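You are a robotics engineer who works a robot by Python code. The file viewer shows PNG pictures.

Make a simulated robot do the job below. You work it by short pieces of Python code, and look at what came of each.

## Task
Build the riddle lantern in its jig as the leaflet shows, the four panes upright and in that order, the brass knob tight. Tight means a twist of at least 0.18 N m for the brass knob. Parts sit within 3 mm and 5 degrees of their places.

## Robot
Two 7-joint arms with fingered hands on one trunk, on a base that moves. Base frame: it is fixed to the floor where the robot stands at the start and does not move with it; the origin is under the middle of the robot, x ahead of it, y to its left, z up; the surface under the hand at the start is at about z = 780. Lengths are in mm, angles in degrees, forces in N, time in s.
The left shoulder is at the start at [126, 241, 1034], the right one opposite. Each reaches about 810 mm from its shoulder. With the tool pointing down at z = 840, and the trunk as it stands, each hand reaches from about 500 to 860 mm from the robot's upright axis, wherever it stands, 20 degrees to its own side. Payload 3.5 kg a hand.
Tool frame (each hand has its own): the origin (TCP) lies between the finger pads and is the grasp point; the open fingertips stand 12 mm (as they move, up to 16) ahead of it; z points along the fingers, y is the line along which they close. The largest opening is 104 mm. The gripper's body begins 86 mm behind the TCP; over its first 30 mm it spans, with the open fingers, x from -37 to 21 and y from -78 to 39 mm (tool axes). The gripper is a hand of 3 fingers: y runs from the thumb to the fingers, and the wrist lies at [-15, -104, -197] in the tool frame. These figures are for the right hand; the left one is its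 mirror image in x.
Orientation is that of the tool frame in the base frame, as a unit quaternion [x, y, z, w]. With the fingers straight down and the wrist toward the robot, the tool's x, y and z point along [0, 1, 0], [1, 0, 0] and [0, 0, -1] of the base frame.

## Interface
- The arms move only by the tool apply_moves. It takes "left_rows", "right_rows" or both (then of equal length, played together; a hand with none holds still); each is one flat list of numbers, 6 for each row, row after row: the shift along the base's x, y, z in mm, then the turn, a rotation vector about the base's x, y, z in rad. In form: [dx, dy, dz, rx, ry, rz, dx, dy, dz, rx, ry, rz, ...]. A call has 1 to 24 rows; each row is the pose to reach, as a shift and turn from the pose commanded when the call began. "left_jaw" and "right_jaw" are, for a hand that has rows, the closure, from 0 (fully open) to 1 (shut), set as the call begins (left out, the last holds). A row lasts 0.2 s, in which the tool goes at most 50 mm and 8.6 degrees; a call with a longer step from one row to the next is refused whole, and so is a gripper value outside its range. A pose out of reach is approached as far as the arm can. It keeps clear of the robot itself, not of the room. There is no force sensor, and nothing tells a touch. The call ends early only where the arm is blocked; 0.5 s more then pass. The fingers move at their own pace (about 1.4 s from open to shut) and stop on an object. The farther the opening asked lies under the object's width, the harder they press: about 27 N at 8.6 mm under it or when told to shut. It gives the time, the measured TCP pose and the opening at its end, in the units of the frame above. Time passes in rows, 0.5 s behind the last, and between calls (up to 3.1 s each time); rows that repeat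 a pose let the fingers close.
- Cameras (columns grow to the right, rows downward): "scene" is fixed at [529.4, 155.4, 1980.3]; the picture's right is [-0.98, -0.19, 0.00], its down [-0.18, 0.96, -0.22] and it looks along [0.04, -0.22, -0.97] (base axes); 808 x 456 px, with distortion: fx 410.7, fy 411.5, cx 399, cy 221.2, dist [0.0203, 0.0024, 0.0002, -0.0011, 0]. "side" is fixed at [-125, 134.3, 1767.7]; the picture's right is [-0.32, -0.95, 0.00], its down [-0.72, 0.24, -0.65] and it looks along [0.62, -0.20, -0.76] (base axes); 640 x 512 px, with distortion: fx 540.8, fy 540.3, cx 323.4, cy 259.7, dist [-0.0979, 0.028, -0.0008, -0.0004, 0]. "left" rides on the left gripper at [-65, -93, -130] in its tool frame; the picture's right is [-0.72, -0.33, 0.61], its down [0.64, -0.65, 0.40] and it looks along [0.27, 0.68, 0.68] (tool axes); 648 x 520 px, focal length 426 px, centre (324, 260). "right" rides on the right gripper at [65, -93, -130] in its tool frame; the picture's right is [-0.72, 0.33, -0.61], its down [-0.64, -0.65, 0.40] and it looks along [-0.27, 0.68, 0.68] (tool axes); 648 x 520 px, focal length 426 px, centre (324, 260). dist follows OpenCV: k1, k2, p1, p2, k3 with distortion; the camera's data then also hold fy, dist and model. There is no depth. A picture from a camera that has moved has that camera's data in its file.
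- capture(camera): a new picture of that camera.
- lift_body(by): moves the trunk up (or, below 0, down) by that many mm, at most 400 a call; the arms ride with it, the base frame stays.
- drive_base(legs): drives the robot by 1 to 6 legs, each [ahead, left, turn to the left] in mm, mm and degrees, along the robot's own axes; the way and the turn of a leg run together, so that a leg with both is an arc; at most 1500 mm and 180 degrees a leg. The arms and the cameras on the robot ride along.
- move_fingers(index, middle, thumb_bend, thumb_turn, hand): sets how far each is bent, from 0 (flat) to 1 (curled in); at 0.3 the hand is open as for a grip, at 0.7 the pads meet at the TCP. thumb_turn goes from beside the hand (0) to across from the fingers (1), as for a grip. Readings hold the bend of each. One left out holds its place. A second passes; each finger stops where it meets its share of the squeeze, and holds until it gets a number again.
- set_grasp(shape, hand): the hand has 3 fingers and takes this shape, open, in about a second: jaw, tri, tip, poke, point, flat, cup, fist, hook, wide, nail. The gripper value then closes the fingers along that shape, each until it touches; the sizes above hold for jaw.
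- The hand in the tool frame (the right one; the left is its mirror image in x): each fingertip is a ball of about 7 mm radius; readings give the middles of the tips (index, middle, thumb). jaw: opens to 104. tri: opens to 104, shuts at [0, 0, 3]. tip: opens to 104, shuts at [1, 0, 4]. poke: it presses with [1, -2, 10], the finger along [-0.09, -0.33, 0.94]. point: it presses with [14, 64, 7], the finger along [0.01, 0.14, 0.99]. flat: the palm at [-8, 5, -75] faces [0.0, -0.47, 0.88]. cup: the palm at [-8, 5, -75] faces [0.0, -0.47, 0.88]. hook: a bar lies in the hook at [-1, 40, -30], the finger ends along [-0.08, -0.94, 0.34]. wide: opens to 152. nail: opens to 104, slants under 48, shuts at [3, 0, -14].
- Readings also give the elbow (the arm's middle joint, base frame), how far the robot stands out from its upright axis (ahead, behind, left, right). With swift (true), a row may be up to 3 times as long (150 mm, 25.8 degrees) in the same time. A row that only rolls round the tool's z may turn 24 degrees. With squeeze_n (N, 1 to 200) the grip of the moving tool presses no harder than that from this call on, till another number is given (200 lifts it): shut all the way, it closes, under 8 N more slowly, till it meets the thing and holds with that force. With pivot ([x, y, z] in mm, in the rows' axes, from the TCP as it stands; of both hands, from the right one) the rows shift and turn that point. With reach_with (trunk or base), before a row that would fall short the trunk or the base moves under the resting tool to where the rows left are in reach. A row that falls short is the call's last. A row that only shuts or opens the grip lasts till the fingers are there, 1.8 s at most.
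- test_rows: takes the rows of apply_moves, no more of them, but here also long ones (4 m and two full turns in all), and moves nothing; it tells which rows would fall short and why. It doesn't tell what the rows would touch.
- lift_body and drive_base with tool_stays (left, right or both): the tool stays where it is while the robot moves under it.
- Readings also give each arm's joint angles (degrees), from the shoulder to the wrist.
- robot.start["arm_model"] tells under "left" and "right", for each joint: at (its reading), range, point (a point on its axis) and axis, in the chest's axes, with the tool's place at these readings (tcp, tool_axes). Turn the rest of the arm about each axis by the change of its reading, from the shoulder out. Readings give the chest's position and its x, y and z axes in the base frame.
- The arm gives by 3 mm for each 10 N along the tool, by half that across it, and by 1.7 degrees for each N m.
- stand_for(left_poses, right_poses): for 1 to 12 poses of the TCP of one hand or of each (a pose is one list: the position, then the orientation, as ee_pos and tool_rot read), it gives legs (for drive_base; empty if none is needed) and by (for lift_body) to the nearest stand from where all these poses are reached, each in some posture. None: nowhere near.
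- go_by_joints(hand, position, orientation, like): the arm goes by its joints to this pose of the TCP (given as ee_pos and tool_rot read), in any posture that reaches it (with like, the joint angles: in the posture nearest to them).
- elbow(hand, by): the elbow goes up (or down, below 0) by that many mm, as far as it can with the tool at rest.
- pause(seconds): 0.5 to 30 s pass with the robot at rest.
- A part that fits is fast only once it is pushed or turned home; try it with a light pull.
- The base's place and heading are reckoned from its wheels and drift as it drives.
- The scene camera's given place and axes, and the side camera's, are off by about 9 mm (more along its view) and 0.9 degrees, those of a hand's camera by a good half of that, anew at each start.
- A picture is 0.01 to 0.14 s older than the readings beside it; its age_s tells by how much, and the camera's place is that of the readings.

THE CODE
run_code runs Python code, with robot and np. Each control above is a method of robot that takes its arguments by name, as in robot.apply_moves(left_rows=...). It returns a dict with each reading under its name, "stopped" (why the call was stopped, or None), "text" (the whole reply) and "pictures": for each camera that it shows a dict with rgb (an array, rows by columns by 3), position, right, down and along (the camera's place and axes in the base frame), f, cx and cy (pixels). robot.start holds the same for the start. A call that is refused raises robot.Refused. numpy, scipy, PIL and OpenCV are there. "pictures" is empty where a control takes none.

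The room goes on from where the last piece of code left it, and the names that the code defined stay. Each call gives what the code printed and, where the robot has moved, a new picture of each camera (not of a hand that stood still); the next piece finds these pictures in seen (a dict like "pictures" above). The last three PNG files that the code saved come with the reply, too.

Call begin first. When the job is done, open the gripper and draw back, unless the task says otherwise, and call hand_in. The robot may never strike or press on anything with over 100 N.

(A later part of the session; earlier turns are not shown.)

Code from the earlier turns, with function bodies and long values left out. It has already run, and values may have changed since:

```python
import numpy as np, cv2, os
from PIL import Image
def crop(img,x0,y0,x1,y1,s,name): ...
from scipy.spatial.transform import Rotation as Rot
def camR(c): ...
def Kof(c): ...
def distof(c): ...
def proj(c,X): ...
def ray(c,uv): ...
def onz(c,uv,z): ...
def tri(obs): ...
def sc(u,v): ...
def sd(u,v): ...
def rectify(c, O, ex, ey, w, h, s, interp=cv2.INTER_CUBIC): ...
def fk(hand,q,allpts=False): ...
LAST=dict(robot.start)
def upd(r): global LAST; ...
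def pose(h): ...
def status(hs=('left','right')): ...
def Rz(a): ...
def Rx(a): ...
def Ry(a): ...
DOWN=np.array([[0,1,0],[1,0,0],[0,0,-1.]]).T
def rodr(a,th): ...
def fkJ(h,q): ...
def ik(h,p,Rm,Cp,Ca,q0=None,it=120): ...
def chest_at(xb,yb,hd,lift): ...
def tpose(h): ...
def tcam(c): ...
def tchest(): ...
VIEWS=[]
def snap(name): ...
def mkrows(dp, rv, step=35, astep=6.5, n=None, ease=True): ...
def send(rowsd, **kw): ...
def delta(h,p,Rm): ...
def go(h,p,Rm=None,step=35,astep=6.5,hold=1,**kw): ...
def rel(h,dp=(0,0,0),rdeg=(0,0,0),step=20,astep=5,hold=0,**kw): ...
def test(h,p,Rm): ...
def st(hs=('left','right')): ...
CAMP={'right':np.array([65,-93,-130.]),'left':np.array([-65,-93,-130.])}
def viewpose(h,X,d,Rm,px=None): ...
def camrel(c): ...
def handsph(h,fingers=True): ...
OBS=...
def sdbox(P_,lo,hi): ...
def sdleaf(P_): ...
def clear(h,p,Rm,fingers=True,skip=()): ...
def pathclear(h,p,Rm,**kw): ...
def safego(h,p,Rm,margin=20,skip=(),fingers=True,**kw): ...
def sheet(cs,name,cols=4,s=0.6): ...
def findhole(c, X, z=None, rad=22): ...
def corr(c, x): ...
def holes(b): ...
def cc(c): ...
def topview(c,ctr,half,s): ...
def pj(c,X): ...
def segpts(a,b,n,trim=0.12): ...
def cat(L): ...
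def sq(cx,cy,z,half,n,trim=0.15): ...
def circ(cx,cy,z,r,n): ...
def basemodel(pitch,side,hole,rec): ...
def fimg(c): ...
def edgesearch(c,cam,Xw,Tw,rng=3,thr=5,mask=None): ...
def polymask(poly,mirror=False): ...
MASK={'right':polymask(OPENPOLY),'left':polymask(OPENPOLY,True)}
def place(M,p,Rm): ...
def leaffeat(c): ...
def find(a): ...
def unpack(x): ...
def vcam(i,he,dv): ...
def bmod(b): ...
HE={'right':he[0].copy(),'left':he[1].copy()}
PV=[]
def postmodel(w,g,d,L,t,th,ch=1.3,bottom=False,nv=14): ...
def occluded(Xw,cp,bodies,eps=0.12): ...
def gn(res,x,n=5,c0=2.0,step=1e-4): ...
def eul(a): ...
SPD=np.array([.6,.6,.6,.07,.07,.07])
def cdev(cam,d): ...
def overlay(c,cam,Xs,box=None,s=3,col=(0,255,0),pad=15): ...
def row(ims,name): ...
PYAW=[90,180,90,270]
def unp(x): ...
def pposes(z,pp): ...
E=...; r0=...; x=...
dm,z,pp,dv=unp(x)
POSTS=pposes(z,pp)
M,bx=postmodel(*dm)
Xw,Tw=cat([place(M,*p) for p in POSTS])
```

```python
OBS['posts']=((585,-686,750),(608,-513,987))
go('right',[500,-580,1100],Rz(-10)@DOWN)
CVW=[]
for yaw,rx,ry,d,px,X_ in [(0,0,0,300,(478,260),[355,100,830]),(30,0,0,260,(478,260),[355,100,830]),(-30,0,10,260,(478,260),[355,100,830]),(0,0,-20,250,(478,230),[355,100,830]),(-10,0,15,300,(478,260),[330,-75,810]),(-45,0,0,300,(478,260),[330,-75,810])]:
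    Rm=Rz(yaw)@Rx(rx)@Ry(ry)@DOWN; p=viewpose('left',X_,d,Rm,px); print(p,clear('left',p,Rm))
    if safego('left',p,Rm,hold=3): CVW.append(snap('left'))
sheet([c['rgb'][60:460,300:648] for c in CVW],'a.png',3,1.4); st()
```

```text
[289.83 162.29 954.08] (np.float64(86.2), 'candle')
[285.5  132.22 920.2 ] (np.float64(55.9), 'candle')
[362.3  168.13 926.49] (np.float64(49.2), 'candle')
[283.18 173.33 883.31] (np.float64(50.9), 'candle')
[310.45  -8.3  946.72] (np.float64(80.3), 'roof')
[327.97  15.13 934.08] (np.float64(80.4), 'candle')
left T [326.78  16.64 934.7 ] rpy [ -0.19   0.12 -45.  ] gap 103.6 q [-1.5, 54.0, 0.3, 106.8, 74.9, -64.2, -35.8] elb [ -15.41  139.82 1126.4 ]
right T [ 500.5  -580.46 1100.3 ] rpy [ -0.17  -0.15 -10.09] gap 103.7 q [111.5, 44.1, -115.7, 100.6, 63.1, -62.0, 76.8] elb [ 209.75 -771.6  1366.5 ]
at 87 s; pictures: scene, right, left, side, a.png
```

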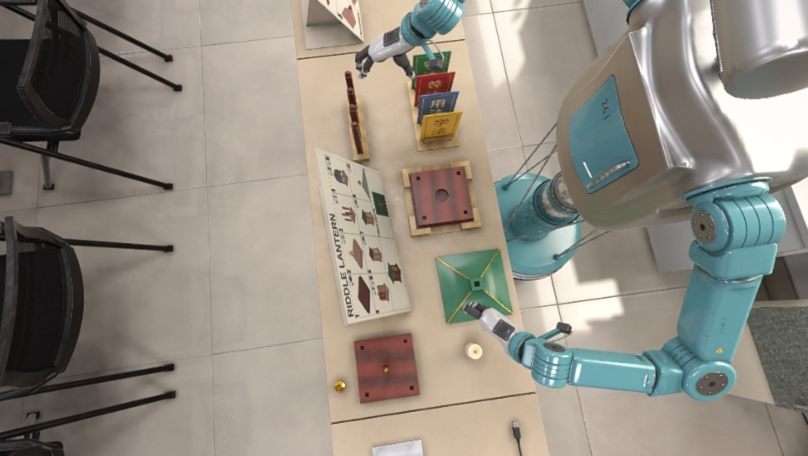

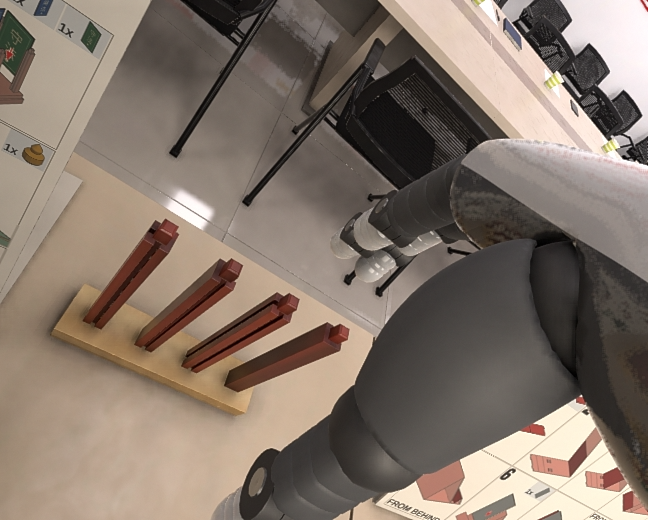

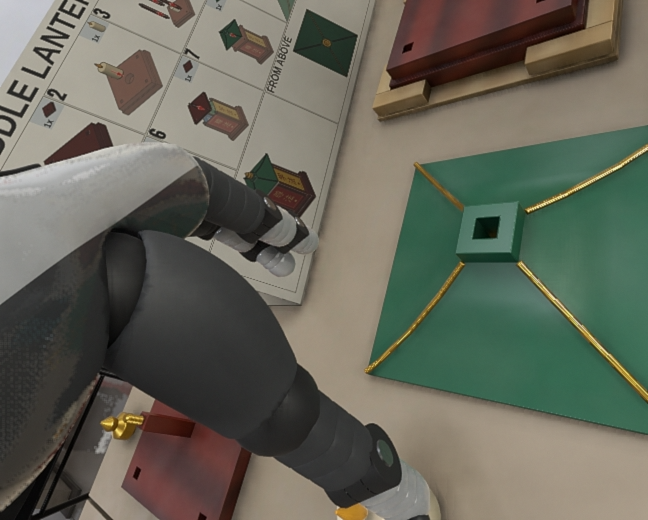

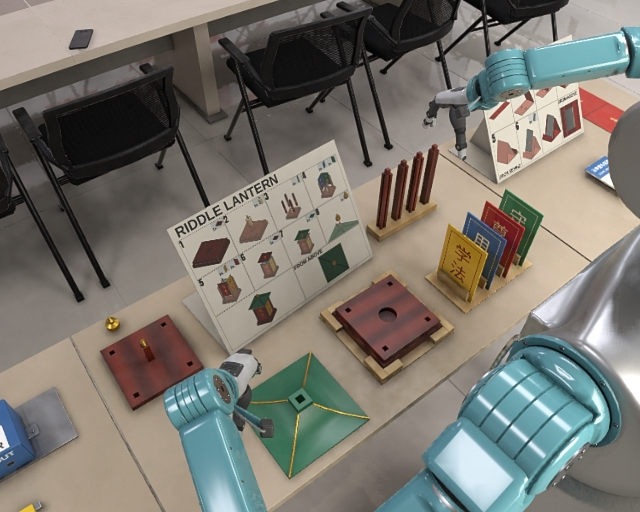

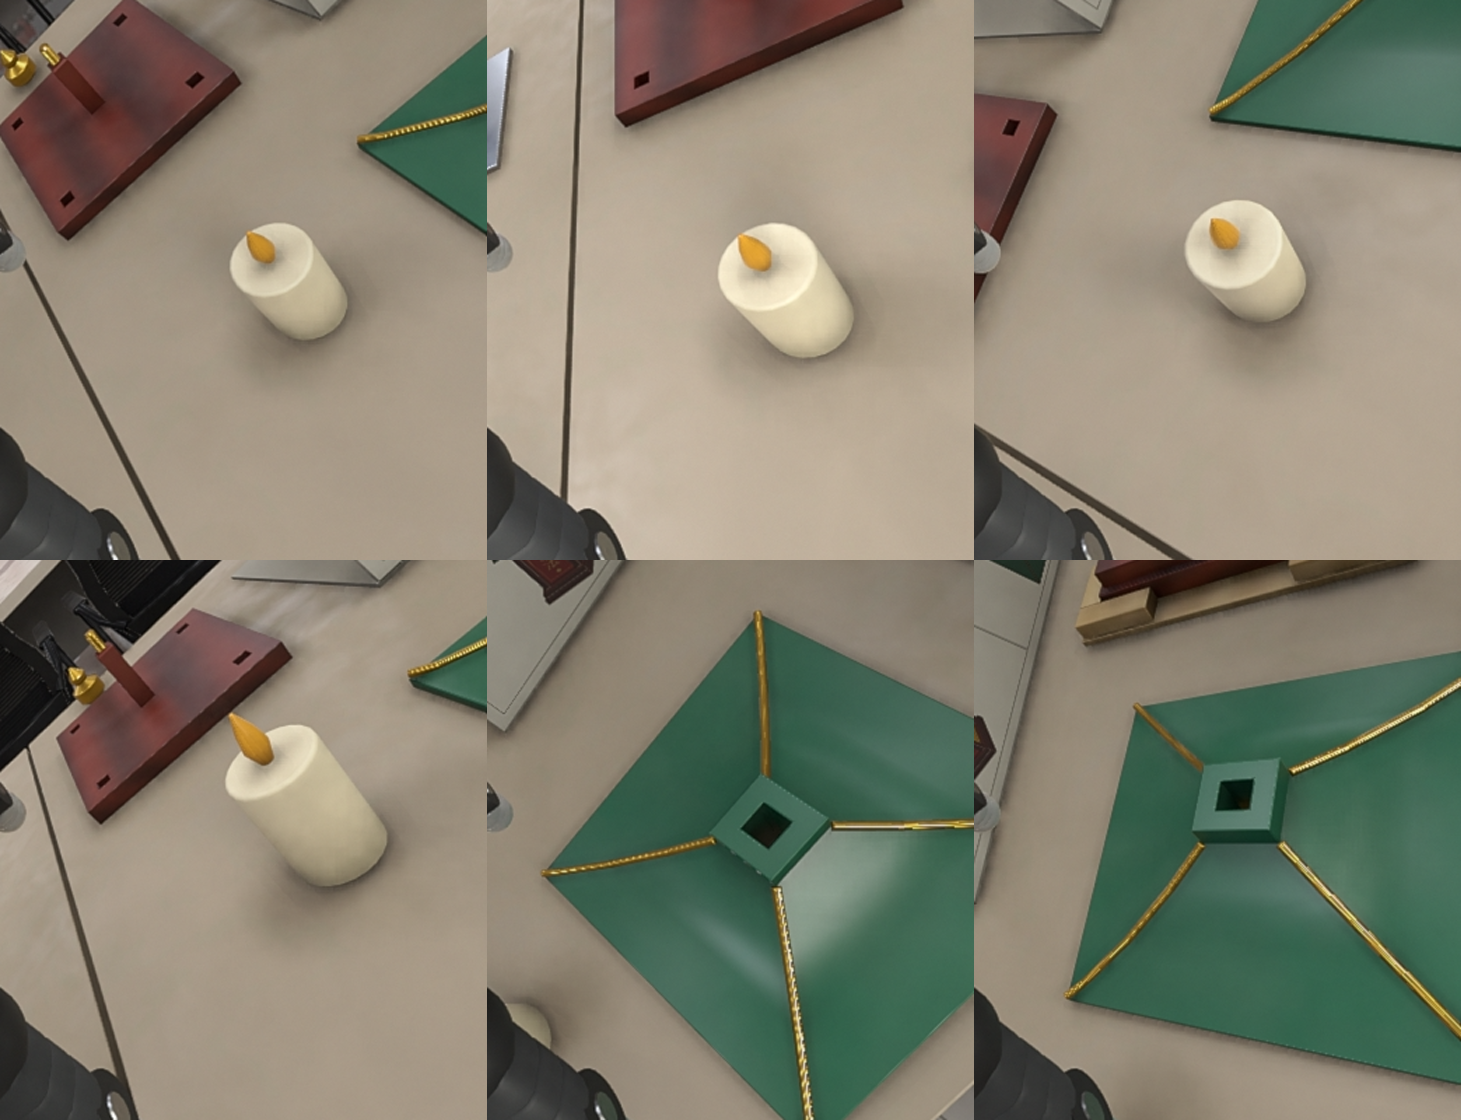

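```python
def px(u,v,i): return (300+(u-487*(i%3))/1.4-0.15,60+(v-560*(i//3))/1.4-0.15)
print(tri([(cc(CVW[i]),px(*o,i)) for i,o in enumerate([(272,259),(768,266),(1234,244),(271,761)])]))
print(tri([(cc(CVW[i]),px(*o,i)) for i,o in enumerate([(249,232),(740,235),(1213,219),(230,713)])]))
def cylmodel(p,Rm,r,H,cp,n=24):
    o=(cp-p)@Rm;a0=np.arctan2(o[1],o[0]);da=np.arccos(r/np.hypot(o[0],o[1]))
    S_=[segpts((r*np.cos(a),r*np.sin(a),0),(r*np.cos(a),r*np.sin(a),H),12,0.08) for a in (a0-da,a0+da)]
    for z,aa,rr_ in ((0,a0+np.linspace(-1,1,14)*da*0.9,r-0.2),(H,a0+np.pi+np.linspace(-1,1,14)*(np.pi-da)*0.9,r-0.3)):
        S_.append((np.c_[rr_*np.cos(aa),rr_*np.sin(aa),z+0*aa],np.c_[-np.sin(aa),np.cos(aa),0*aa]))
    return place(cat(S_),p,Rm)
c0=tri([(cc(CVW[i]),px(*o,i)) for i,o in enumerate([(272,259),(768,266),(1234,244),(271,761)])])[0]
x=np.r_[c0[:2],782,18.5,c0[2]-782,np.zeros(24)]
for rng in [5,3,2,1.5]:
    cams=[cdev(cc(c),d) for c,d in zip(CVW[:4],x[5:].reshape(4,6))]
    E=[edgesearch(c,cam,*cylmodel(x[:3],np.eye(3),x[3],x[4],cam['position']),rng=rng) for c,cam in zip(CVW,cams)]
    def res(x):
        cams=[cdev(cc(c),d) for c,d in zip(CVW[:4],x[5:].reshape(4,6))]
        return np.concatenate([((pj(cam,cylmodel(x[:3],np.eye(3),x[3],x[4],cam['position'])[0])-q)*n).sum(1)[ok]/0.4 for cam,(q,n,ok) in zip(cams,E)]+[(x[5:].reshape(4,6)/SPD).ravel()*2])
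    x,sd_,r0=gn(res,x,3)
print(x[:5],sd_[:5],np.median(np.abs(r0))*.4);CAND=x[:5].copy()
row([overlay(c,cam,[cylmodel(x[:3],np.eye(3),x[3],x[4],cam['position'])[0]],s=2.5) for c,cam in zip(CVW,cams)],'a.png')
```

```text
(array([355.61,  87.39, 836.5 ]), [array([ 0.1, -0.4]), array([-0.9,  1.7]), array([-1.1, -1.9]), array([-0.1,  1. ])])
(array([355.74,  87.9 , 863.66]), [array([-0.2, -0.4]), array([-0.4,  1. ]), array([-0.4, -1.2]), array([0. , 0.7])])
[356.05  88.1  781.4   18.78  55.86] [0.4  0.19 0.68 0.05 0.2 ] 0.13597295008185015
at 87 s; pictures: a.png
```

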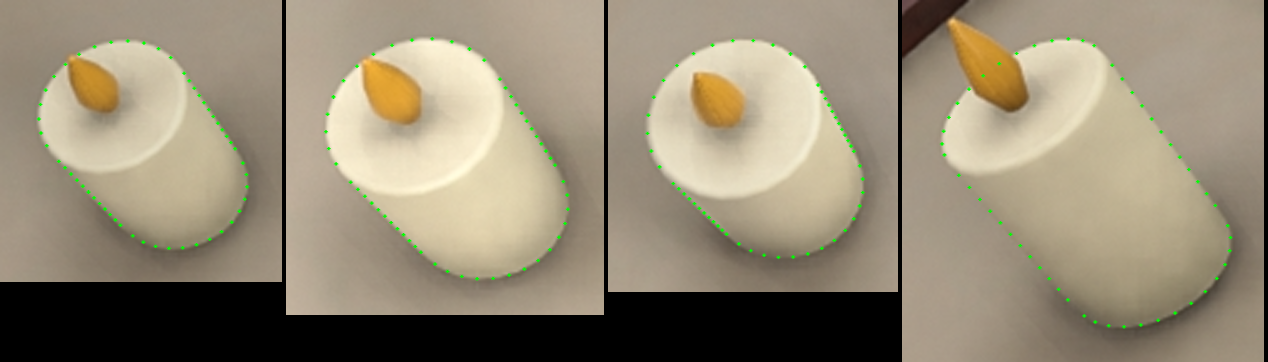

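```python
Cp_,Ca_=tchest()
for yaw in [0,-15,-30,-45]:
    print(yaw,[ (np.round(r[1],1),np.round(r[2])) for r in [ik('left',p,Rz(yaw)@DOWN,Cp_,Ca_) for p in [(356,88,820),(374,-350,848)]]])
RC=Rz(-20)@DOWN
pc=np.r_[CAND[:2],820]-RC@np.array([1.5,0,0])
safego('left',pc+[0,0,90],RC); print(test('left',pc,RC))
go('left',pc+[0,0,30],RC,step=15,hold=2); go('left',pc,RC,step=10,hold=2); st(['left'])
```

```text
0 [(np.float64(0.0), np.float64(53.0)), (np.float64(0.0), np.float64(30.0))]
-15 [(np.float64(0.0), np.float64(58.0)), (np.float64(0.0), np.float64(34.0))]
-30 [(np.float64(0.0), np.float64(66.0)), (np.float64(0.0), np.float64(37.0))]
-45 [(np.float64(0.0), np.float64(63.0)), (np.float64(0.0), np.float64(39.0))]
every row is in reach
left fingertips at the last pose, as now bent (base frame): [[367.0, 188.0, 816.0], [368.0, 205.0, 815.0], [250.0, 196.0, 817.0]]
left T [354.71  85.53 821.  ] rpy [  0.33  -0.32 -20.14] gap 103.6 q [0.1, 42.8, -1.6, 84.4, 61.6, -47.8, -31.5] elb [  -9.51  101.85 1080.1 ]
at 91 s; pictures: scene, left, side
```

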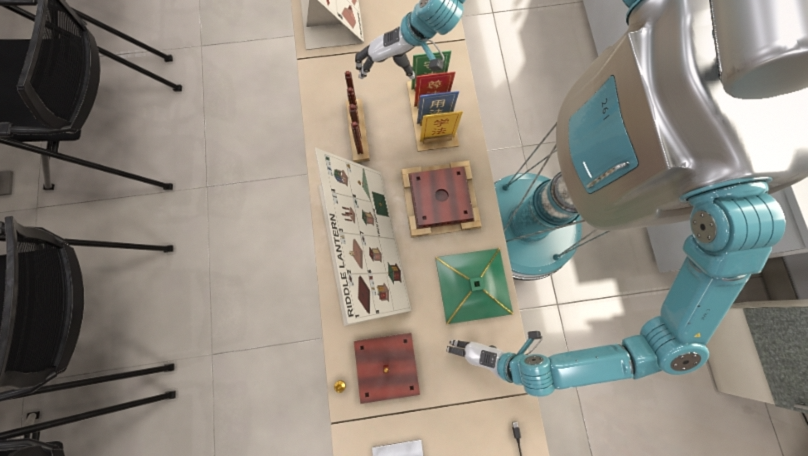

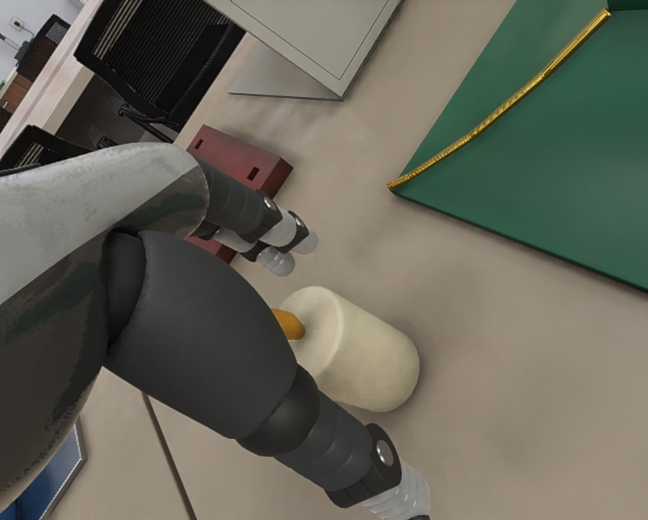

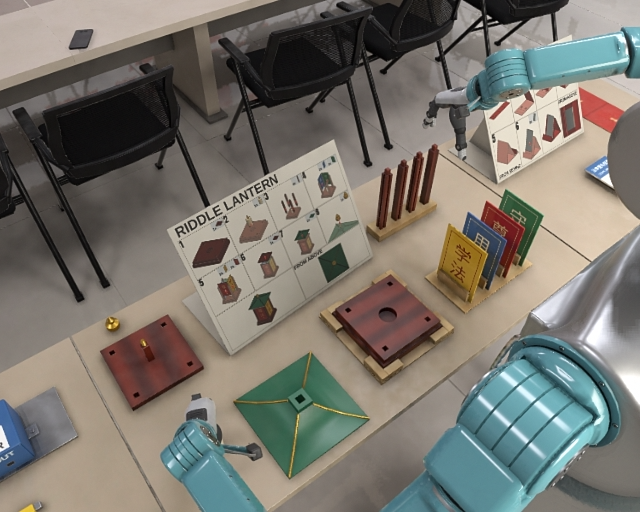

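```python
def jaw(h,v,n=1,**kw):
    r=upd(robot.apply_moves(**{h+'_rows':[0.]*6*n,h+'_jaw':v},**kw)); print(h,'gap',LAST[h+'_finger_gap'],'tips',LAST[h+'_fingertips'],'bend',LAST[h+'_bend']); return r
def tcpfromcam(cam,h):
    # tool pose that belongs to a (fitted) camera pose
    Rn=CAMRX[h];Rc=Rot.from_rotvec(HE[h][3:]).as_matrix()@Rn
    Rm=camR(cam).T@Rc
    return cam['position']-Rm@(CAMP[h]+Rn.T@HE[h][:3]),Rm
CAMRX={}
for h in ['left','right']:
    A=np.mean([camrel(c)[1] for c in VIEWS if c['name']==h],0);U,_,Vt=np.linalg.svd(A);CAMRX[h]=U@Vt
    print(np.mean([camrel(c)[0] for c in VIEWS if c['name']==h],0))
def fitcyl(c,cam,p,Rm,r,H,mask=None,rngs=(6,3,2),free=(1,1,0)):
    x=np.zeros(3)
    for rng in rngs:
        q,n,ok=edgesearch(c,cam,*cylmodel(p+x,Rm,r,H,cam['position']),rng=rng,mask=mask)
        x,sd_,r0=gn(lambda x:np.r_[((pj(cam,cylmodel(p+x,Rm,r,H,cam['position'])[0])-q)*n).sum(1)[ok]/0.4,x/np.where(free,5,.3)],x,3)
    return p+x,sd_
jaw('left',0.45)
c=snap('left');cam=cc(c);pcn,sd_=fitcyl(c,cam,CAND[:3],np.eye(3),CAND[3],CAND[4],MASK['left']);pt,Rt=tcpfromcam(cam,'left')
print(pcn,sd_,'in tool',Rt.T@(pcn-pt))
tips=np.array(LAST['left_fingertips'])@Rt.T+pt
row([overlay(c,cam,[cylmodel(pcn,np.eye(3),CAND[3],CAND[4],cam['position'])[0],tips],s=3,pad=40)],'a.png')
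```

```text
[ -65.18  -94.19 -130.  ]
[  64.86  -93.84 -130.58]
left gap 45.4 tips [[-5.6, 28.7, 4.0], [11.3, 31.5, 3.5], [-0.9, -23.2, 1.5]] bend [0.54, 0.51, 0.55, 1.0]
[357.31  86.25 783.32] [0.3  0.06 0.56] in tool [ 0.16  1.62 38.15]
at 92 s; pictures: scene, left, side, a.png
```

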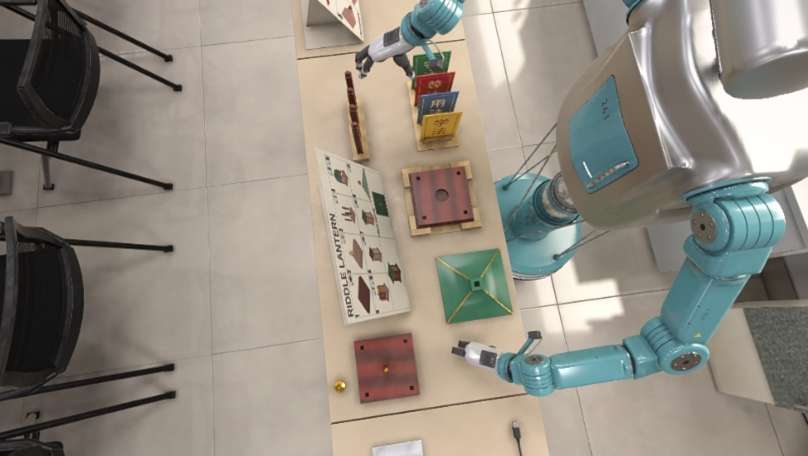

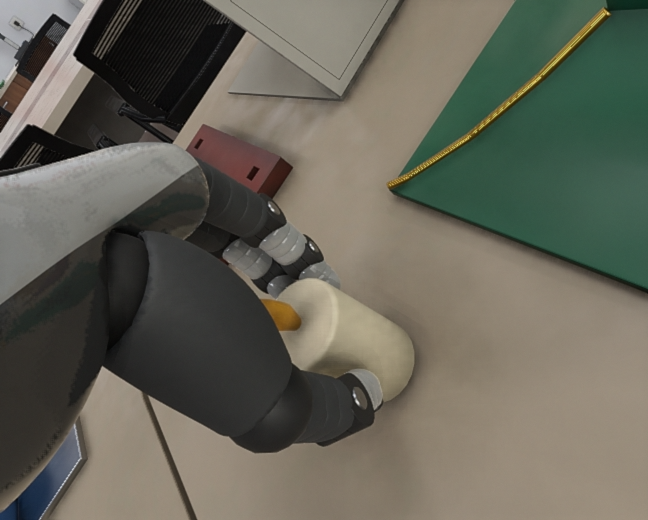

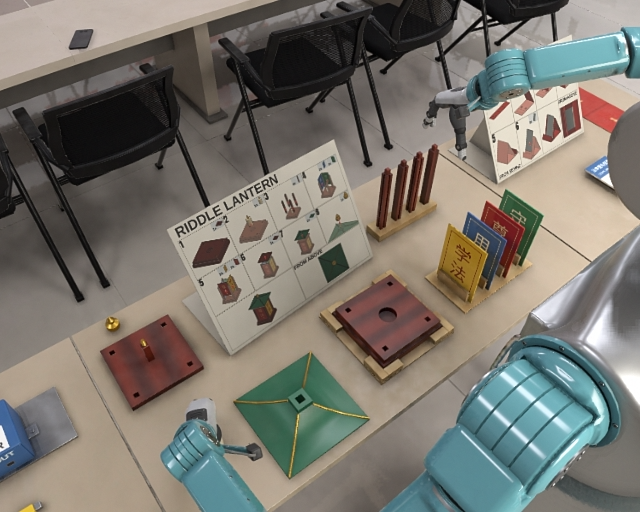

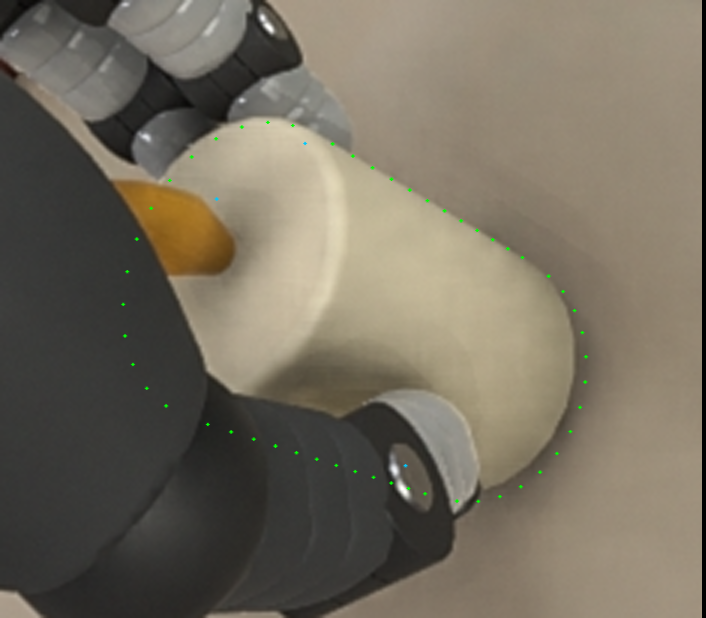

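```python
jaw('left',1.0,n=3,squeeze_n=12)
c1=snap('left')
rel('left',(0,0,20),step=7);rel('left',(0,0,70),step=20,hold=1);st(['left']);print(LAST['left_fingertips'])
```

```text
left gap 30.0 tips [[-6.6, 19.7, 3.3], [10.6, 22.3, 4.1], [0.0, -25.2, 2.3]] bend [0.6, 0.59, 0.58, 1.0]
left T [355.06  85.94 909.4 ] rpy [  0.24  -0.08 -19.9 ] gap 29.6 q [-3.2, 50.7, 4.7, 99.4, 62.2, -57.1, -19.2] elb [ -19.79  132.11 1110.4 ]
[[-5.8, 19.3, 4.2], [10.6, 22.3, 4.1], [0.4, -24.2, 2.8]]
at 96 s; pictures: scene, left, side
```

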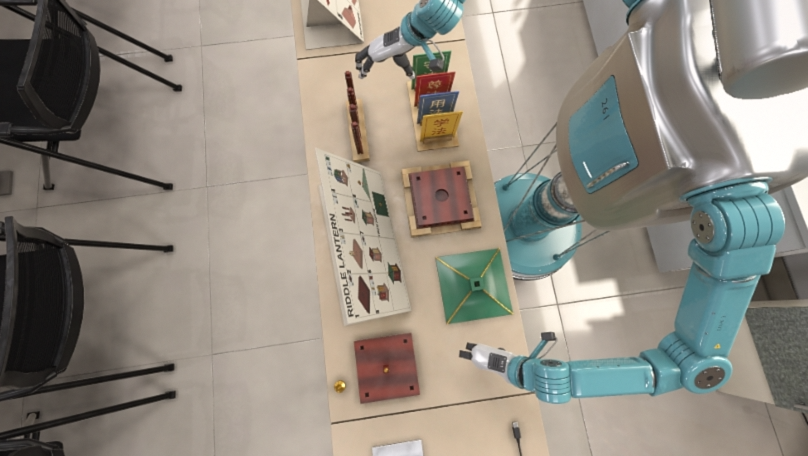

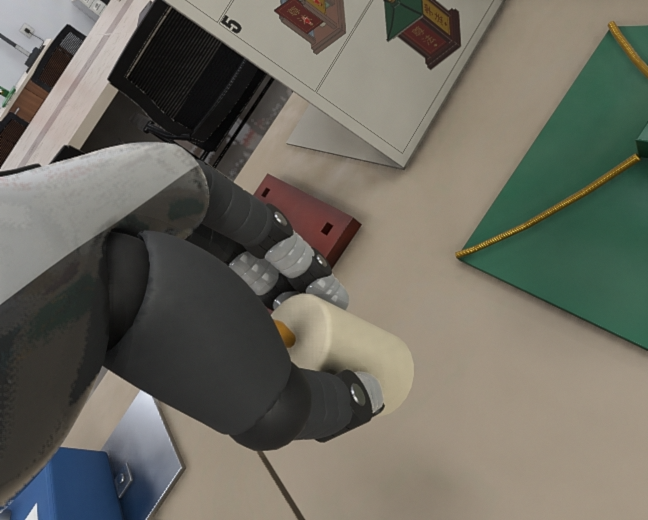

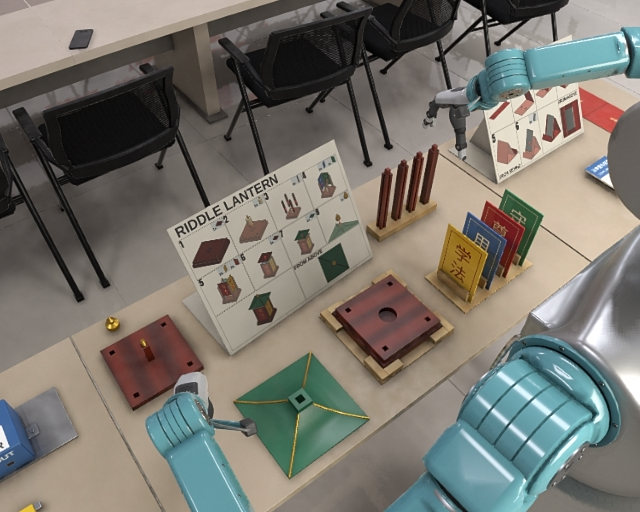

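```python
NV_=[]
for yaw,rx,ry,d,px_,X_ in [(-40,0,15,330,(170,260),[355,-600,930]),(0,0,15,330,(170,260),[355,-640,930]),(50,0,10,330,(170,260),[355,-640,930]),(20,0,25,300,(170,260),[355,-570,930]),(-50,-15,10,330,(170,260),[355,-560,930])]:
    Rm=Rz(yaw)@Rx(rx)@Ry(ry)@DOWN; p=viewpose('right',X_,d,Rm,px_); print(p,clear('right',p,Rm))
    if safego('right',p,Rm,hold=3): NV_.append(snap('right'))
sheet([c['rgb'][:,0:400] for c in NV_],'a.png',3,1.25); st(['right'])
```

```text
[ 284.85 -622.1  1095.35] (np.float64(96.9), 'panes')
  residual right [2.51 0.89 0.55] [-0.21 -0.21 -0.19]
[ 315.47 -702.02 1095.35] (np.float64(96.9), 'panes')
[ 367.93 -721.08 1091.28] (np.float64(97.9), 'panes')
[ 370.08 -630.8  1069.99] (np.float64(61.9), 'panes')
[ 306.5  -530.47 1101.84] (np.float64(109.7), 'panes')
right T [ 307.49 -529.43 1102.1 ] rpy [-15.52   9.91 -52.31] gap 103.7 q [116.7, 30.1, -113.9, 119.8, 92.5, -99.3, 130.6] elb [ 235.95 -710.99 1400.3 ]
at 108 s; pictures: scene, right, side, a.png
```

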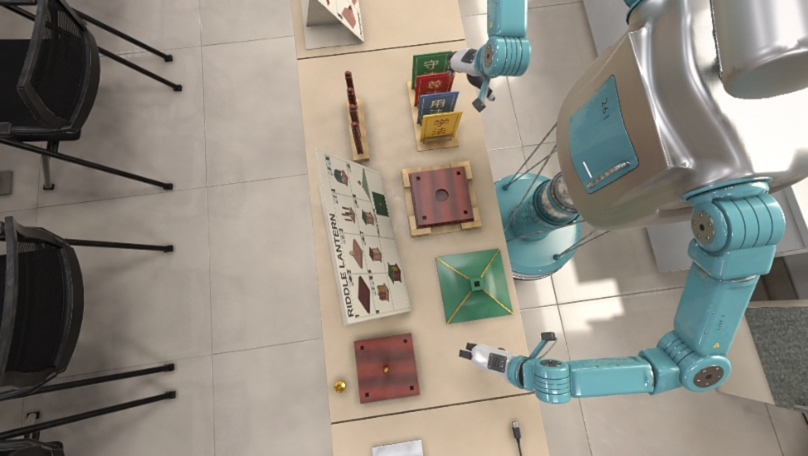

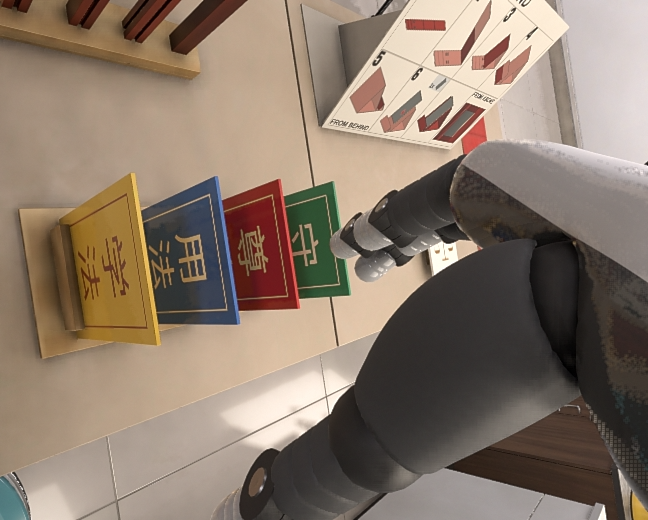

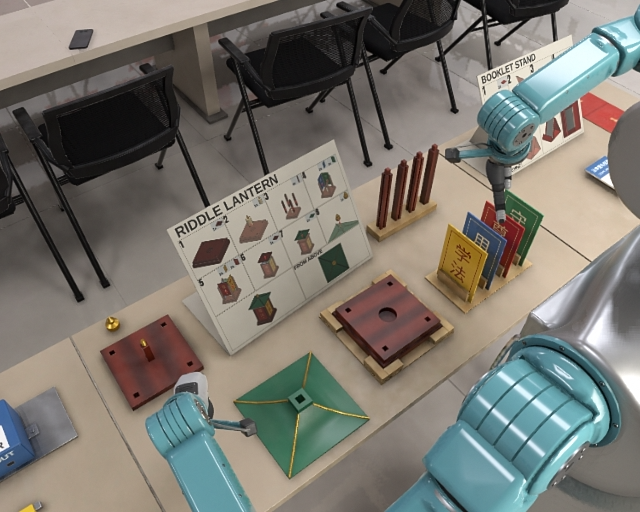

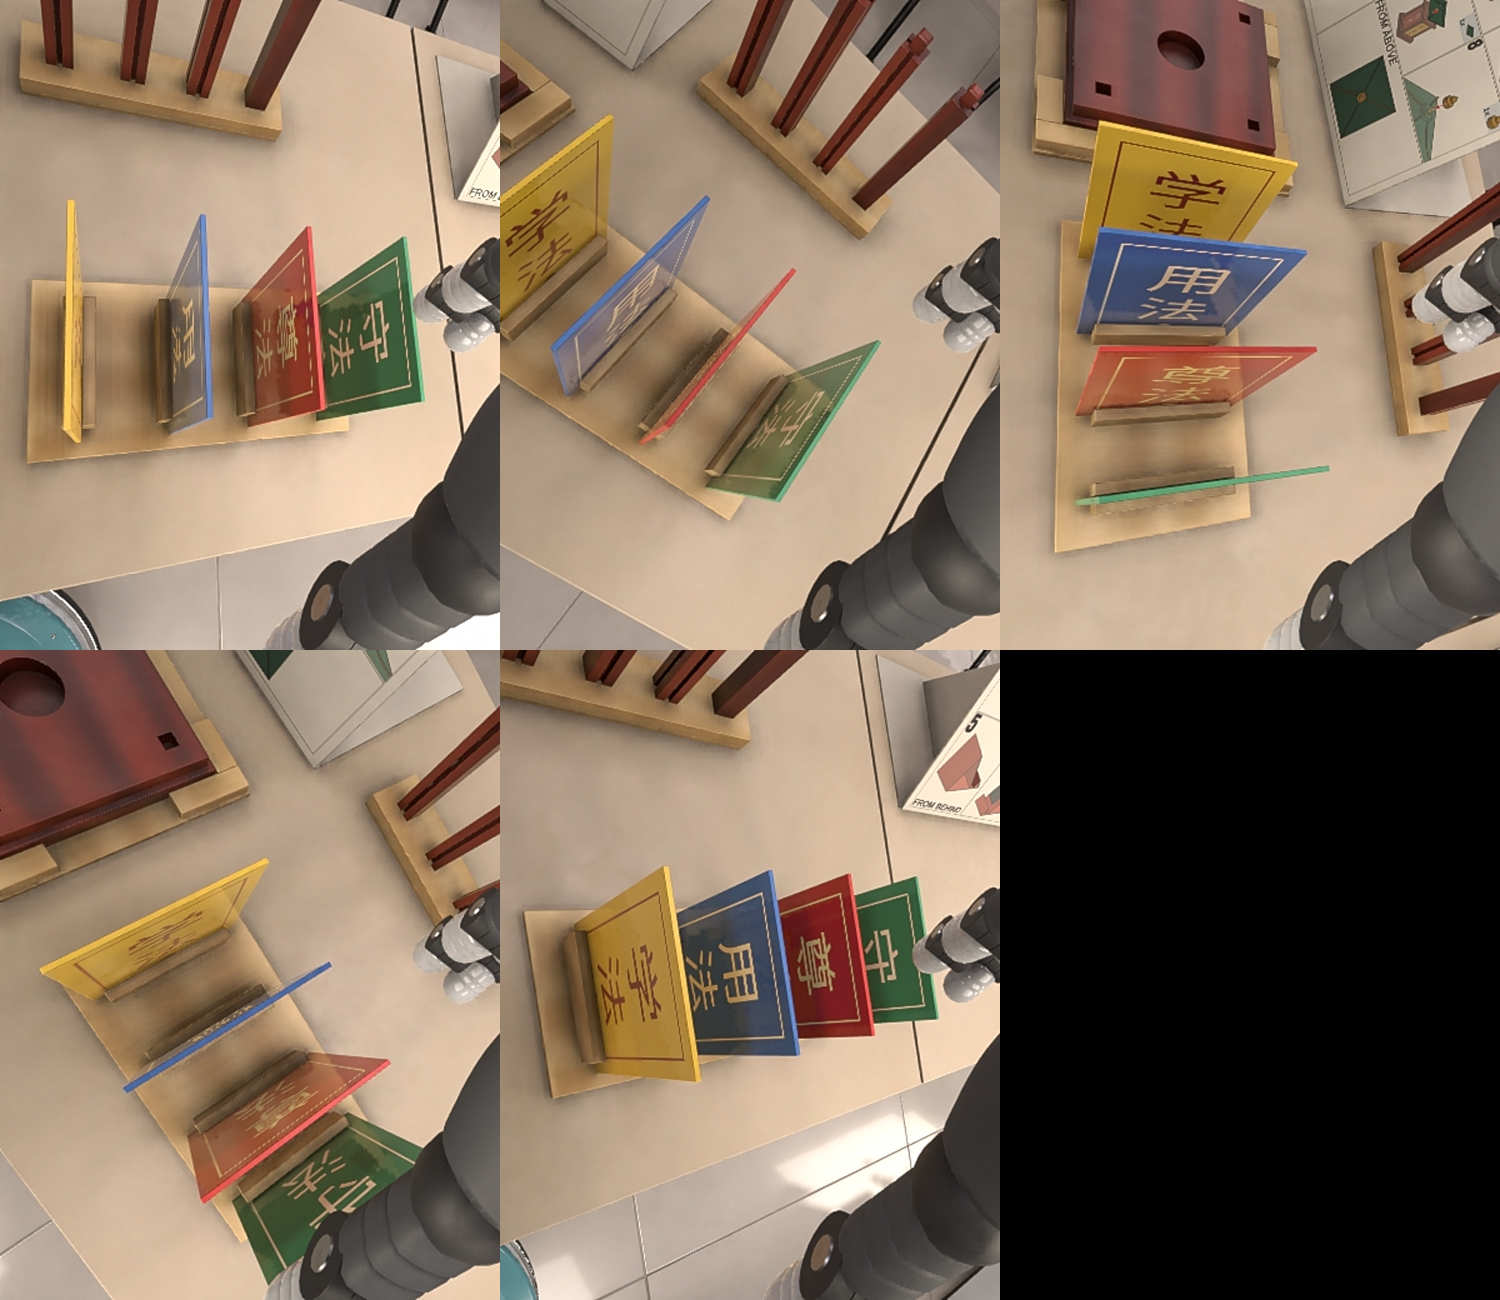

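```python
def pq(u,v,i): return ((u-500*(i%3))/1.25-0.1,(v-650*(i//3))/1.25-0.1)
TP={}
for n,far,near in [('yellow',[(0,71,201),(1,611,116),(2,1296,165),(3,267,861),(4,665,867)],[(0,78,443),(2,1100,124),(3,42,972),(4,698,1081)]),
 ('blue',[(0,203,215),(1,708,198),(2,1306,253),(3,330,965),(4,770,871)],[(0,210,418),(1,553,350),(2,1101,230),(3,125,1090),(4,798,1055)]),
 ('red',[(0,309,227),(1,794,270),(2,1316,350),(3,388,1062),(4,849,875)],[(0,322,409),(1,648,443),(2,1099,349),(3,202,1200),(4,873,1036)]),
 ('green',[(0,405,237),(1,879,342),(2,1329,468),(4,917,877)],[(0,423,402),(1,778,500),(2,1089,503),(4,936,1019)])]:
    a,e1=tri([(cc(NV_[i]),pq(u,v,i)) for i,u,v in far]);b_,e2=tri([(cc(NV_[i]),pq(u,v,i)) for i,u,v in near]);TP[n]=(a,b_);print(n,a,b_,np.abs(e1).max(),np.abs(e2).max())
def panemodel(W,Tk,H,nv=16):
    # origin: middle of the top edge; x along the width, y through, z up
    S_=[]
    for y in (-Tk/2,Tk/2):
        for z in (0,-H): S_.append(segpts((-W/2,y,z),(W/2,y,z),12,0.04))
        for x_ in (-W/2,W/2): S_.append(segpts((x_,y,0),(x_,y,-H),nv,0.03))
    for x_ in (-W/2,W/2):
        for z in (0,-H): S_.append(segpts((x_,-Tk/2,z),(x_,Tk/2,z),1,0.5))
    return cat(S_),np.array([((-W/2,-Tk/2,-H),(W/2,Tk/2,0))])
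PN=list(TP)
def unp(x): return x[:3],x[3:27].reshape(4,6),x[27:].reshape(-1,6)
x=np.r_[108,3,168,np.array([np.r_[(TP[n][0]+TP[n][1])/2,0,0,0.6] for n in PN]).ravel(),np.zeros(6*len(NV_))]
for rng in [3,2,1.5,1.2]:
    dm,pp,dv=unp(x);M,bx=panemodel(*dm);ps=[(p[:3],eul(p[3:])) for p in pp];E=[]
    Xw,Tw=cat([place(M,*p) for p in ps])
    for c,d in zip(NV_,dv):
        cam=cdev(cc(c),d);q,n,ok=edgesearch(c,cam,Xw,Tw,rng=rng,mask=MASK['right']);E.append((q,n,ok&(Xw[:,2]>815)&~occluded(Xw,cam['position'],[(bx,*p) for p in ps])))
    def res(x):
        dm,pp,dv=unp(x);M,_=panemodel(*dm);Xw=np.vstack([place(M,p[:3],eul(p[3:]))[0] for p in pp])
        return np.concatenate([((pj(cdev(cc(c),d),Xw[ok])-q[ok])*n[ok]).sum(1)/0.4 for c,d,(q,n,ok) in zip(NV_,dv,E)]+[(dv/SPD).ravel()*2,[(dm[2]-168)/0.1]])
    x,sd_,r0=gn(res,x,3)
dm,pp,dv=unp(x);print(dm,pp,dv,np.median(np.abs(r0))*0.4,sep='\n')
ND=dm.copy();PANES={n:(p[:3].copy(),eul(p[3:])) for n,p in zip(PN,pp)}
M,bx=panemodel(*dm);Xw,Tw=cat([place(M,*p) for p in PANES.values()])
row([overlay(NV_[i],cdev(cc(NV_[i]),dv[i]),[Xw[E[i][2]],Xw[Xw[:,2]<795]],s=2) for i in (0,4)],'a.png')
```

```text
yellow [ 408.9  -537.73  954.3 ] [ 299.47 -540.08  954.05] 2.4 8.3
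blue [ 409.63 -597.88  954.27] [ 301.86 -598.74  954.28] 1.8 2.1
red [ 409.99 -657.74  954.24] [ 300.25 -658.28  953.01] 1.6 11.1
green [ 410.53 -724.2   955.27] [ 302.29 -726.05  952.5 ] 0.8 6.0
[107.93   2.7  168.  ]
[[ 354.91 -538.32  955.45   -0.95   -0.2     0.59]
 [ 355.66 -598.13  955.46   -0.93   -0.14    0.55]
 [ 356.36 -658.03  955.31   -0.89   -0.02    0.56]
 [ 357.02 -724.42  954.8     1.28   -0.11    0.74]]
[[-0.33  0.02 -0.49  0.02  0.07  0.04]
 [-0.47  0.15  0.29  0.    0.01 -0.  ]
 [ 0.12  0.1   0.25 -0.   -0.01  0.03]
 [ 1.28  0.38 -1.66  0.06 -0.02 -0.  ]
 [ 0.67 -0.07 -0.13  0.   -0.01 -0.06]]
0.17787944767349348
at 108 s; pictures: a.png
```

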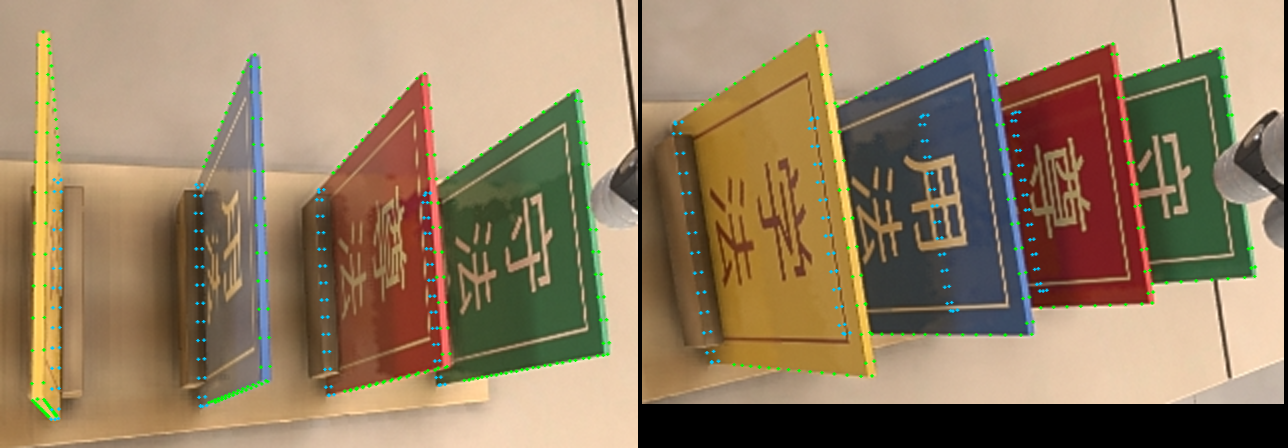

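```python
OBS['panes']=((299,-728,750),(413,-535,957));OBS['panerack']=((290,-760,750),(420,-503,818));OBS.pop('candle')
safego('right',[400,-540,1100],Rz(20)@DOWN)
RC=Rz(-25)@DOWN
print(test('left',[374,-350,930],RC))
go('left',[360,-100,940],RC,step=30);go('left',[374,-350,930],RC,step=30);go('left',[374,-350,878],RC,step=15,hold=2)
for yaw,ry,d,px_ in [(70,-5,300,(130,260)),(70,0,300,(130,260)),(90,-5,320,(130,300)),(50,-10,300,(130,260))]:
    Rm=Rz(yaw)@Ry(ry)@DOWN;p=viewpose('right',[374,-350,835],d,Rm,px_);print(yaw,p,p+Rm@CAMP['right'],clear('right',p,Rm),pathclear('right',p,Rm),test('right',p,Rm)[:60])
st()
```

```text
every row is in reach
left fingertips at the last pose, as now bent (base frame): [[485.0, -220.0, 927.0], [489.0, -203.0, 927.0], [442.0, -210.0, 928.0]]
70 [ 428.47 -436.72  961.52] [ 331.83 -512.19 1082.92] (np.float64(12.7), 'other') (np.float64(12.7), 'other') every row is in reach
right fingertips at the last pose, as 
70 [ 432.32 -426.13  966.51] [ 339.44 -491.29 1096.51] (np.float64(13.5), 'other') (np.float64(13.5), 'other') every row is in reach
right fingertips at the last pose, as 
90 [ 438.4  -406.64  989.49] [ 373.4  -510.61 1110.89] (np.float64(11.5), 'other') (np.float64(11.5), 'other') every row is in reach
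right fingertips at the last pose, as 
50 [ 388.59 -458.38  955.56] [ 265.42 -504.05 1067.43] (np.float64(17.3), 'other') (np.float64(11.8), 'panes') every row is in reach
right fingertips at the last pose, as 
left T [ 374.26 -349.53  877.3 ] rpy [ -0.1    0.4  -24.92] gap 29.0 q [27.1, 9.1, -51.3, 96.6, 7.1, -71.5, 29.3] elb [ 112.67  -76.22 1034.4 ]
right T [ 399.13 -541.17 1099.7 ] rpy [ 0.05 -0.1  19.55] gap 103.7 q [115.6, 56.5, -117.4, 123.5, 63.3, -52.4, 58.6] elb [ 161.32 -820.83 1361.4 ]
at 117 s; pictures: scene, right, left, side
```

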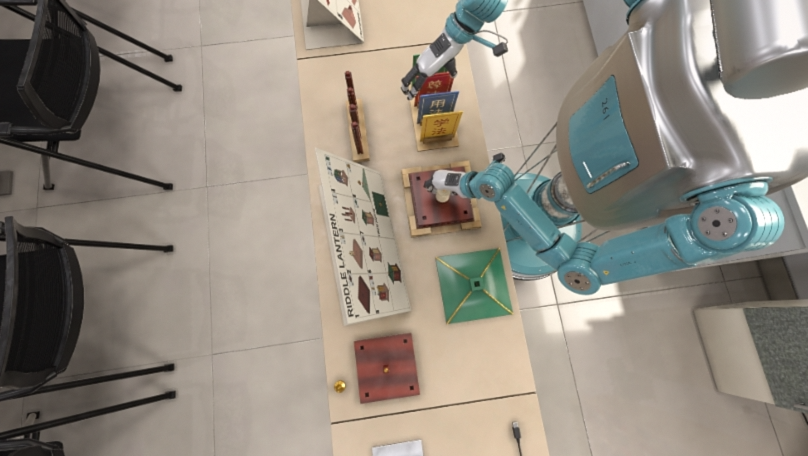

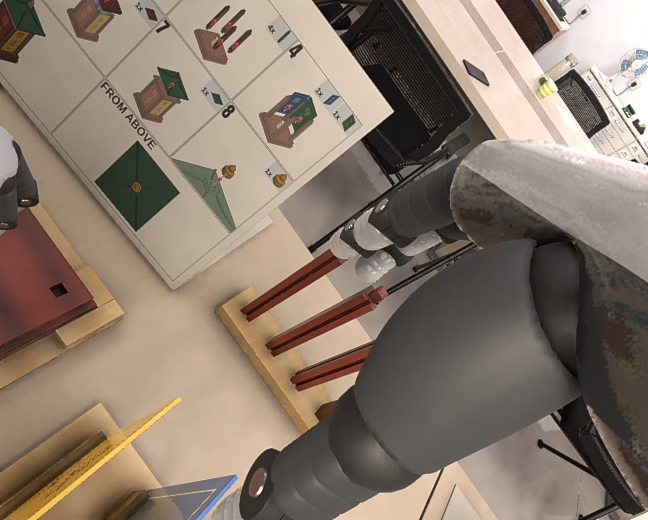

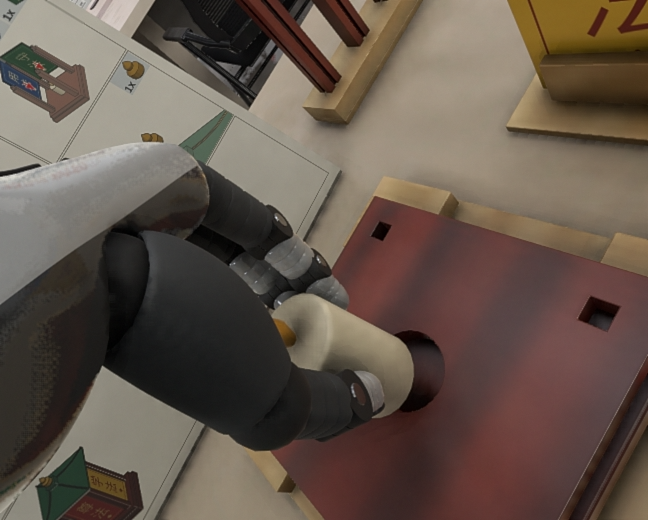

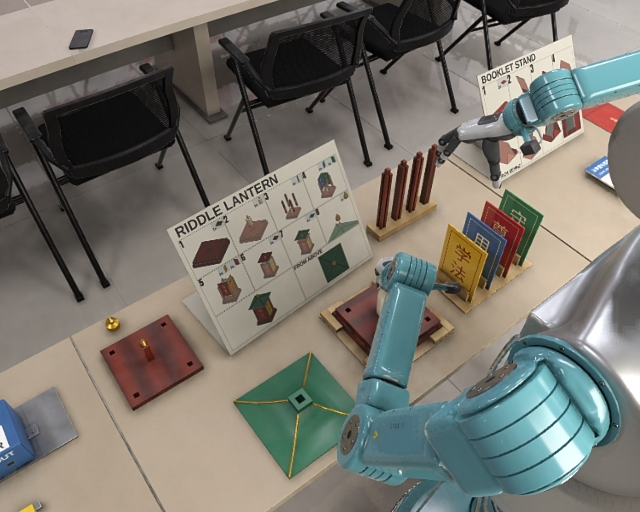

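```python
rng_=np.random.default_rng(0)
def align(a,b):
    v=np.cross(a,b);s=np.linalg.norm(v);return Rot.from_rotvec(v/(s+1e-12)*np.arctan2(s,a@b)).as_matrix()
def los(cp,X,h,skip=()):
    P_=cp+(np.array(X)-cp)*np.linspace(0,0.85,25)[:,None]
    d=min([sdbox(P_,*v).min() for k,v in OBS.items() if k not in('jig','table')+tuple(skip)]+[sdleaf(P_).min()])
    oh='left' if h=='right' else 'right';po,Ro=tpose(oh);so=handsph(oh,False);Q=po+so[:,:3]@Ro.T
    return min(d,(np.linalg.norm(P_[:,None]-Q[None],axis=2)-so[None,:,3]).min())
def findobs(h,X,az,el,d=(240,340),n=1500,margin=28,skip=(),best=3,see=(),losskip=()):
    # az: direction from the target to the camera (deg, from +u), el: elevation
    X=np.array(X,float);C_=[];Rcur=tpose(h)[1]
    for _ in range(n):
        a=np.radians(rng_.uniform(*az));e=np.radians(rng_.uniform(*el));dd=rng_.uniform(*d)
        dv=np.array([np.cos(a)*np.cos(e),np.sin(a)*np.cos(e),np.sin(e)])
        px_=np.array([rng_.uniform(110,230),rng_.uniform(130,330)])
        if h=='left':px_[0]=648-px_[0]
        v=np.r_[(px_-[324,260])/425.8,1];v=CAMRX[h].T@(v/np.linalg.norm(v))
        R0_=Rz(np.degrees(a)+180)@DOWN
        Rm=rodr(dv,np.radians(rng_.uniform(-60,60)))@align(R0_@v,-dv)@R0_
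        cp=X+dv*dd;p=cp-Rm@CAMP[h]
        if len(see):
            Xc=(np.array(see)-cp)@Rm@CAMRX[h].T;uv=425.8*Xc[:,:2]/Xc[:,2:]+[324,260]
            if (uv<12).any() or (uv>[636,508]).any() or MASK[h][uv[:,1].astype(int),uv[:,0].astype(int)].any(): continue
        cl=clear(h,p,Rm,skip=skip)[0]
        if cl<margin or los(cp,X,h,losskip)<12: continue
        C_.append((dd+2*np.degrees(e)-0.8*min(cl,60)+0.3*np.degrees(Rot.from_matrix(Rm@Rcur.T).magnitude()),p,Rm,cp,cl))
    C_.sort(key=lambda t:t[0]);out=[];Cp_,Ca_=tchest()
    for sc_,p,Rm,cp,cl in C_[:60]:
        q,e,m,pts=ik(h,p,Rm,Cp_,Ca_,LAST[h+'_joint angles'],it=60)
        if e<1.5 and m>10:
            out.append((p,Rm));print('obs',p,'cam',cp,'cl',cl,'marg %.0f'%m,'rpy',Rot.from_matrix(Rm@DOWN.T).as_euler('xyz',degrees=True),pathclear(h,p,Rm,skip=skip),test(h,p,Rm)[:100].replace('\n',' '))
            if len(out)>=best:break
    print(len(C_),'candidates');return out
O=findobs('right',[374,-350,835],(-90,-30),(25,50))
```

```text
obs [ 491.58 -468.29  900.77] cam [ 427.37 -553.72 1036.24] cl 39.3 marg 29 rpy [ 9.91 -2.26 76.01] (np.float64(4.3), 'panes') every row is in reach right fingertips at the last pose, as now bent (base frame): [[604.0, -229.0, 
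obs [ 468.25 -482.34  921.95] cam [ 394.41 -582.71 1041.31] cl 31.3 marg 43 rpy [ 3.35 -7.99 81.03] (np.float64(-0.7), 'panes') every row is in reach right fingertips at the last pose, as now bent (base frame): [[581.0, -251.0, 
obs [ 496.59 -424.9   954.01] cam [ 446.16 -565.3  1040.72] cl 30.4 marg 40 rpy [-15.47 -11.78 110.96] (np.float64(30.4), 'other') every row is in reach right fingertips at the last pose, as now bent (base frame): [[565.0, -203.0, 
36 candidates
at 117 s; pictures: scene, side
```

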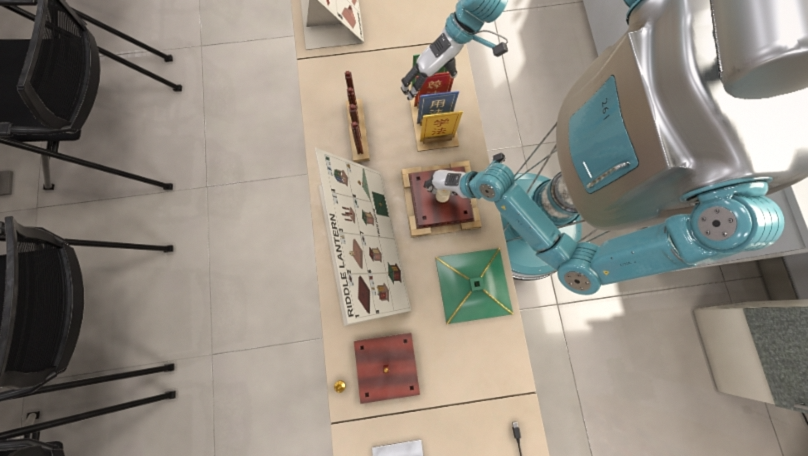

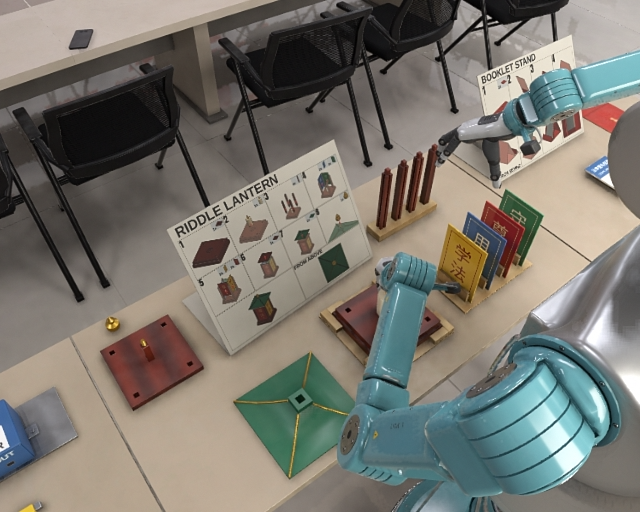

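```python
p,Rm=O[0];p=p+[0,0,10]
if safego('right',p+[0,-15,130],Rm): safego('right',p,Rm,step=20,hold=2)
OBS_R1=(p,Rm)
st()
```

```text
left T [ 374.42 -350.01  877.5 ] rpy [ -0.1    0.4  -24.92] gap 28.5 q [27.1, 9.1, -51.3, 96.3, 7.1, -71.3, 29.3] elb [ 115.55  -76.45 1034.6 ]
right T [ 491.71 -468.93  910.7 ] rpy [ 9.91 -2.13 76.05] gap 103.7 q [73.1, 17.3, -92.0, 34.6, 128.8, -61.2, -73.1] elb [ 257.14 -643.63 1200.5 ]
at 122 s; pictures: scene, right, side
```

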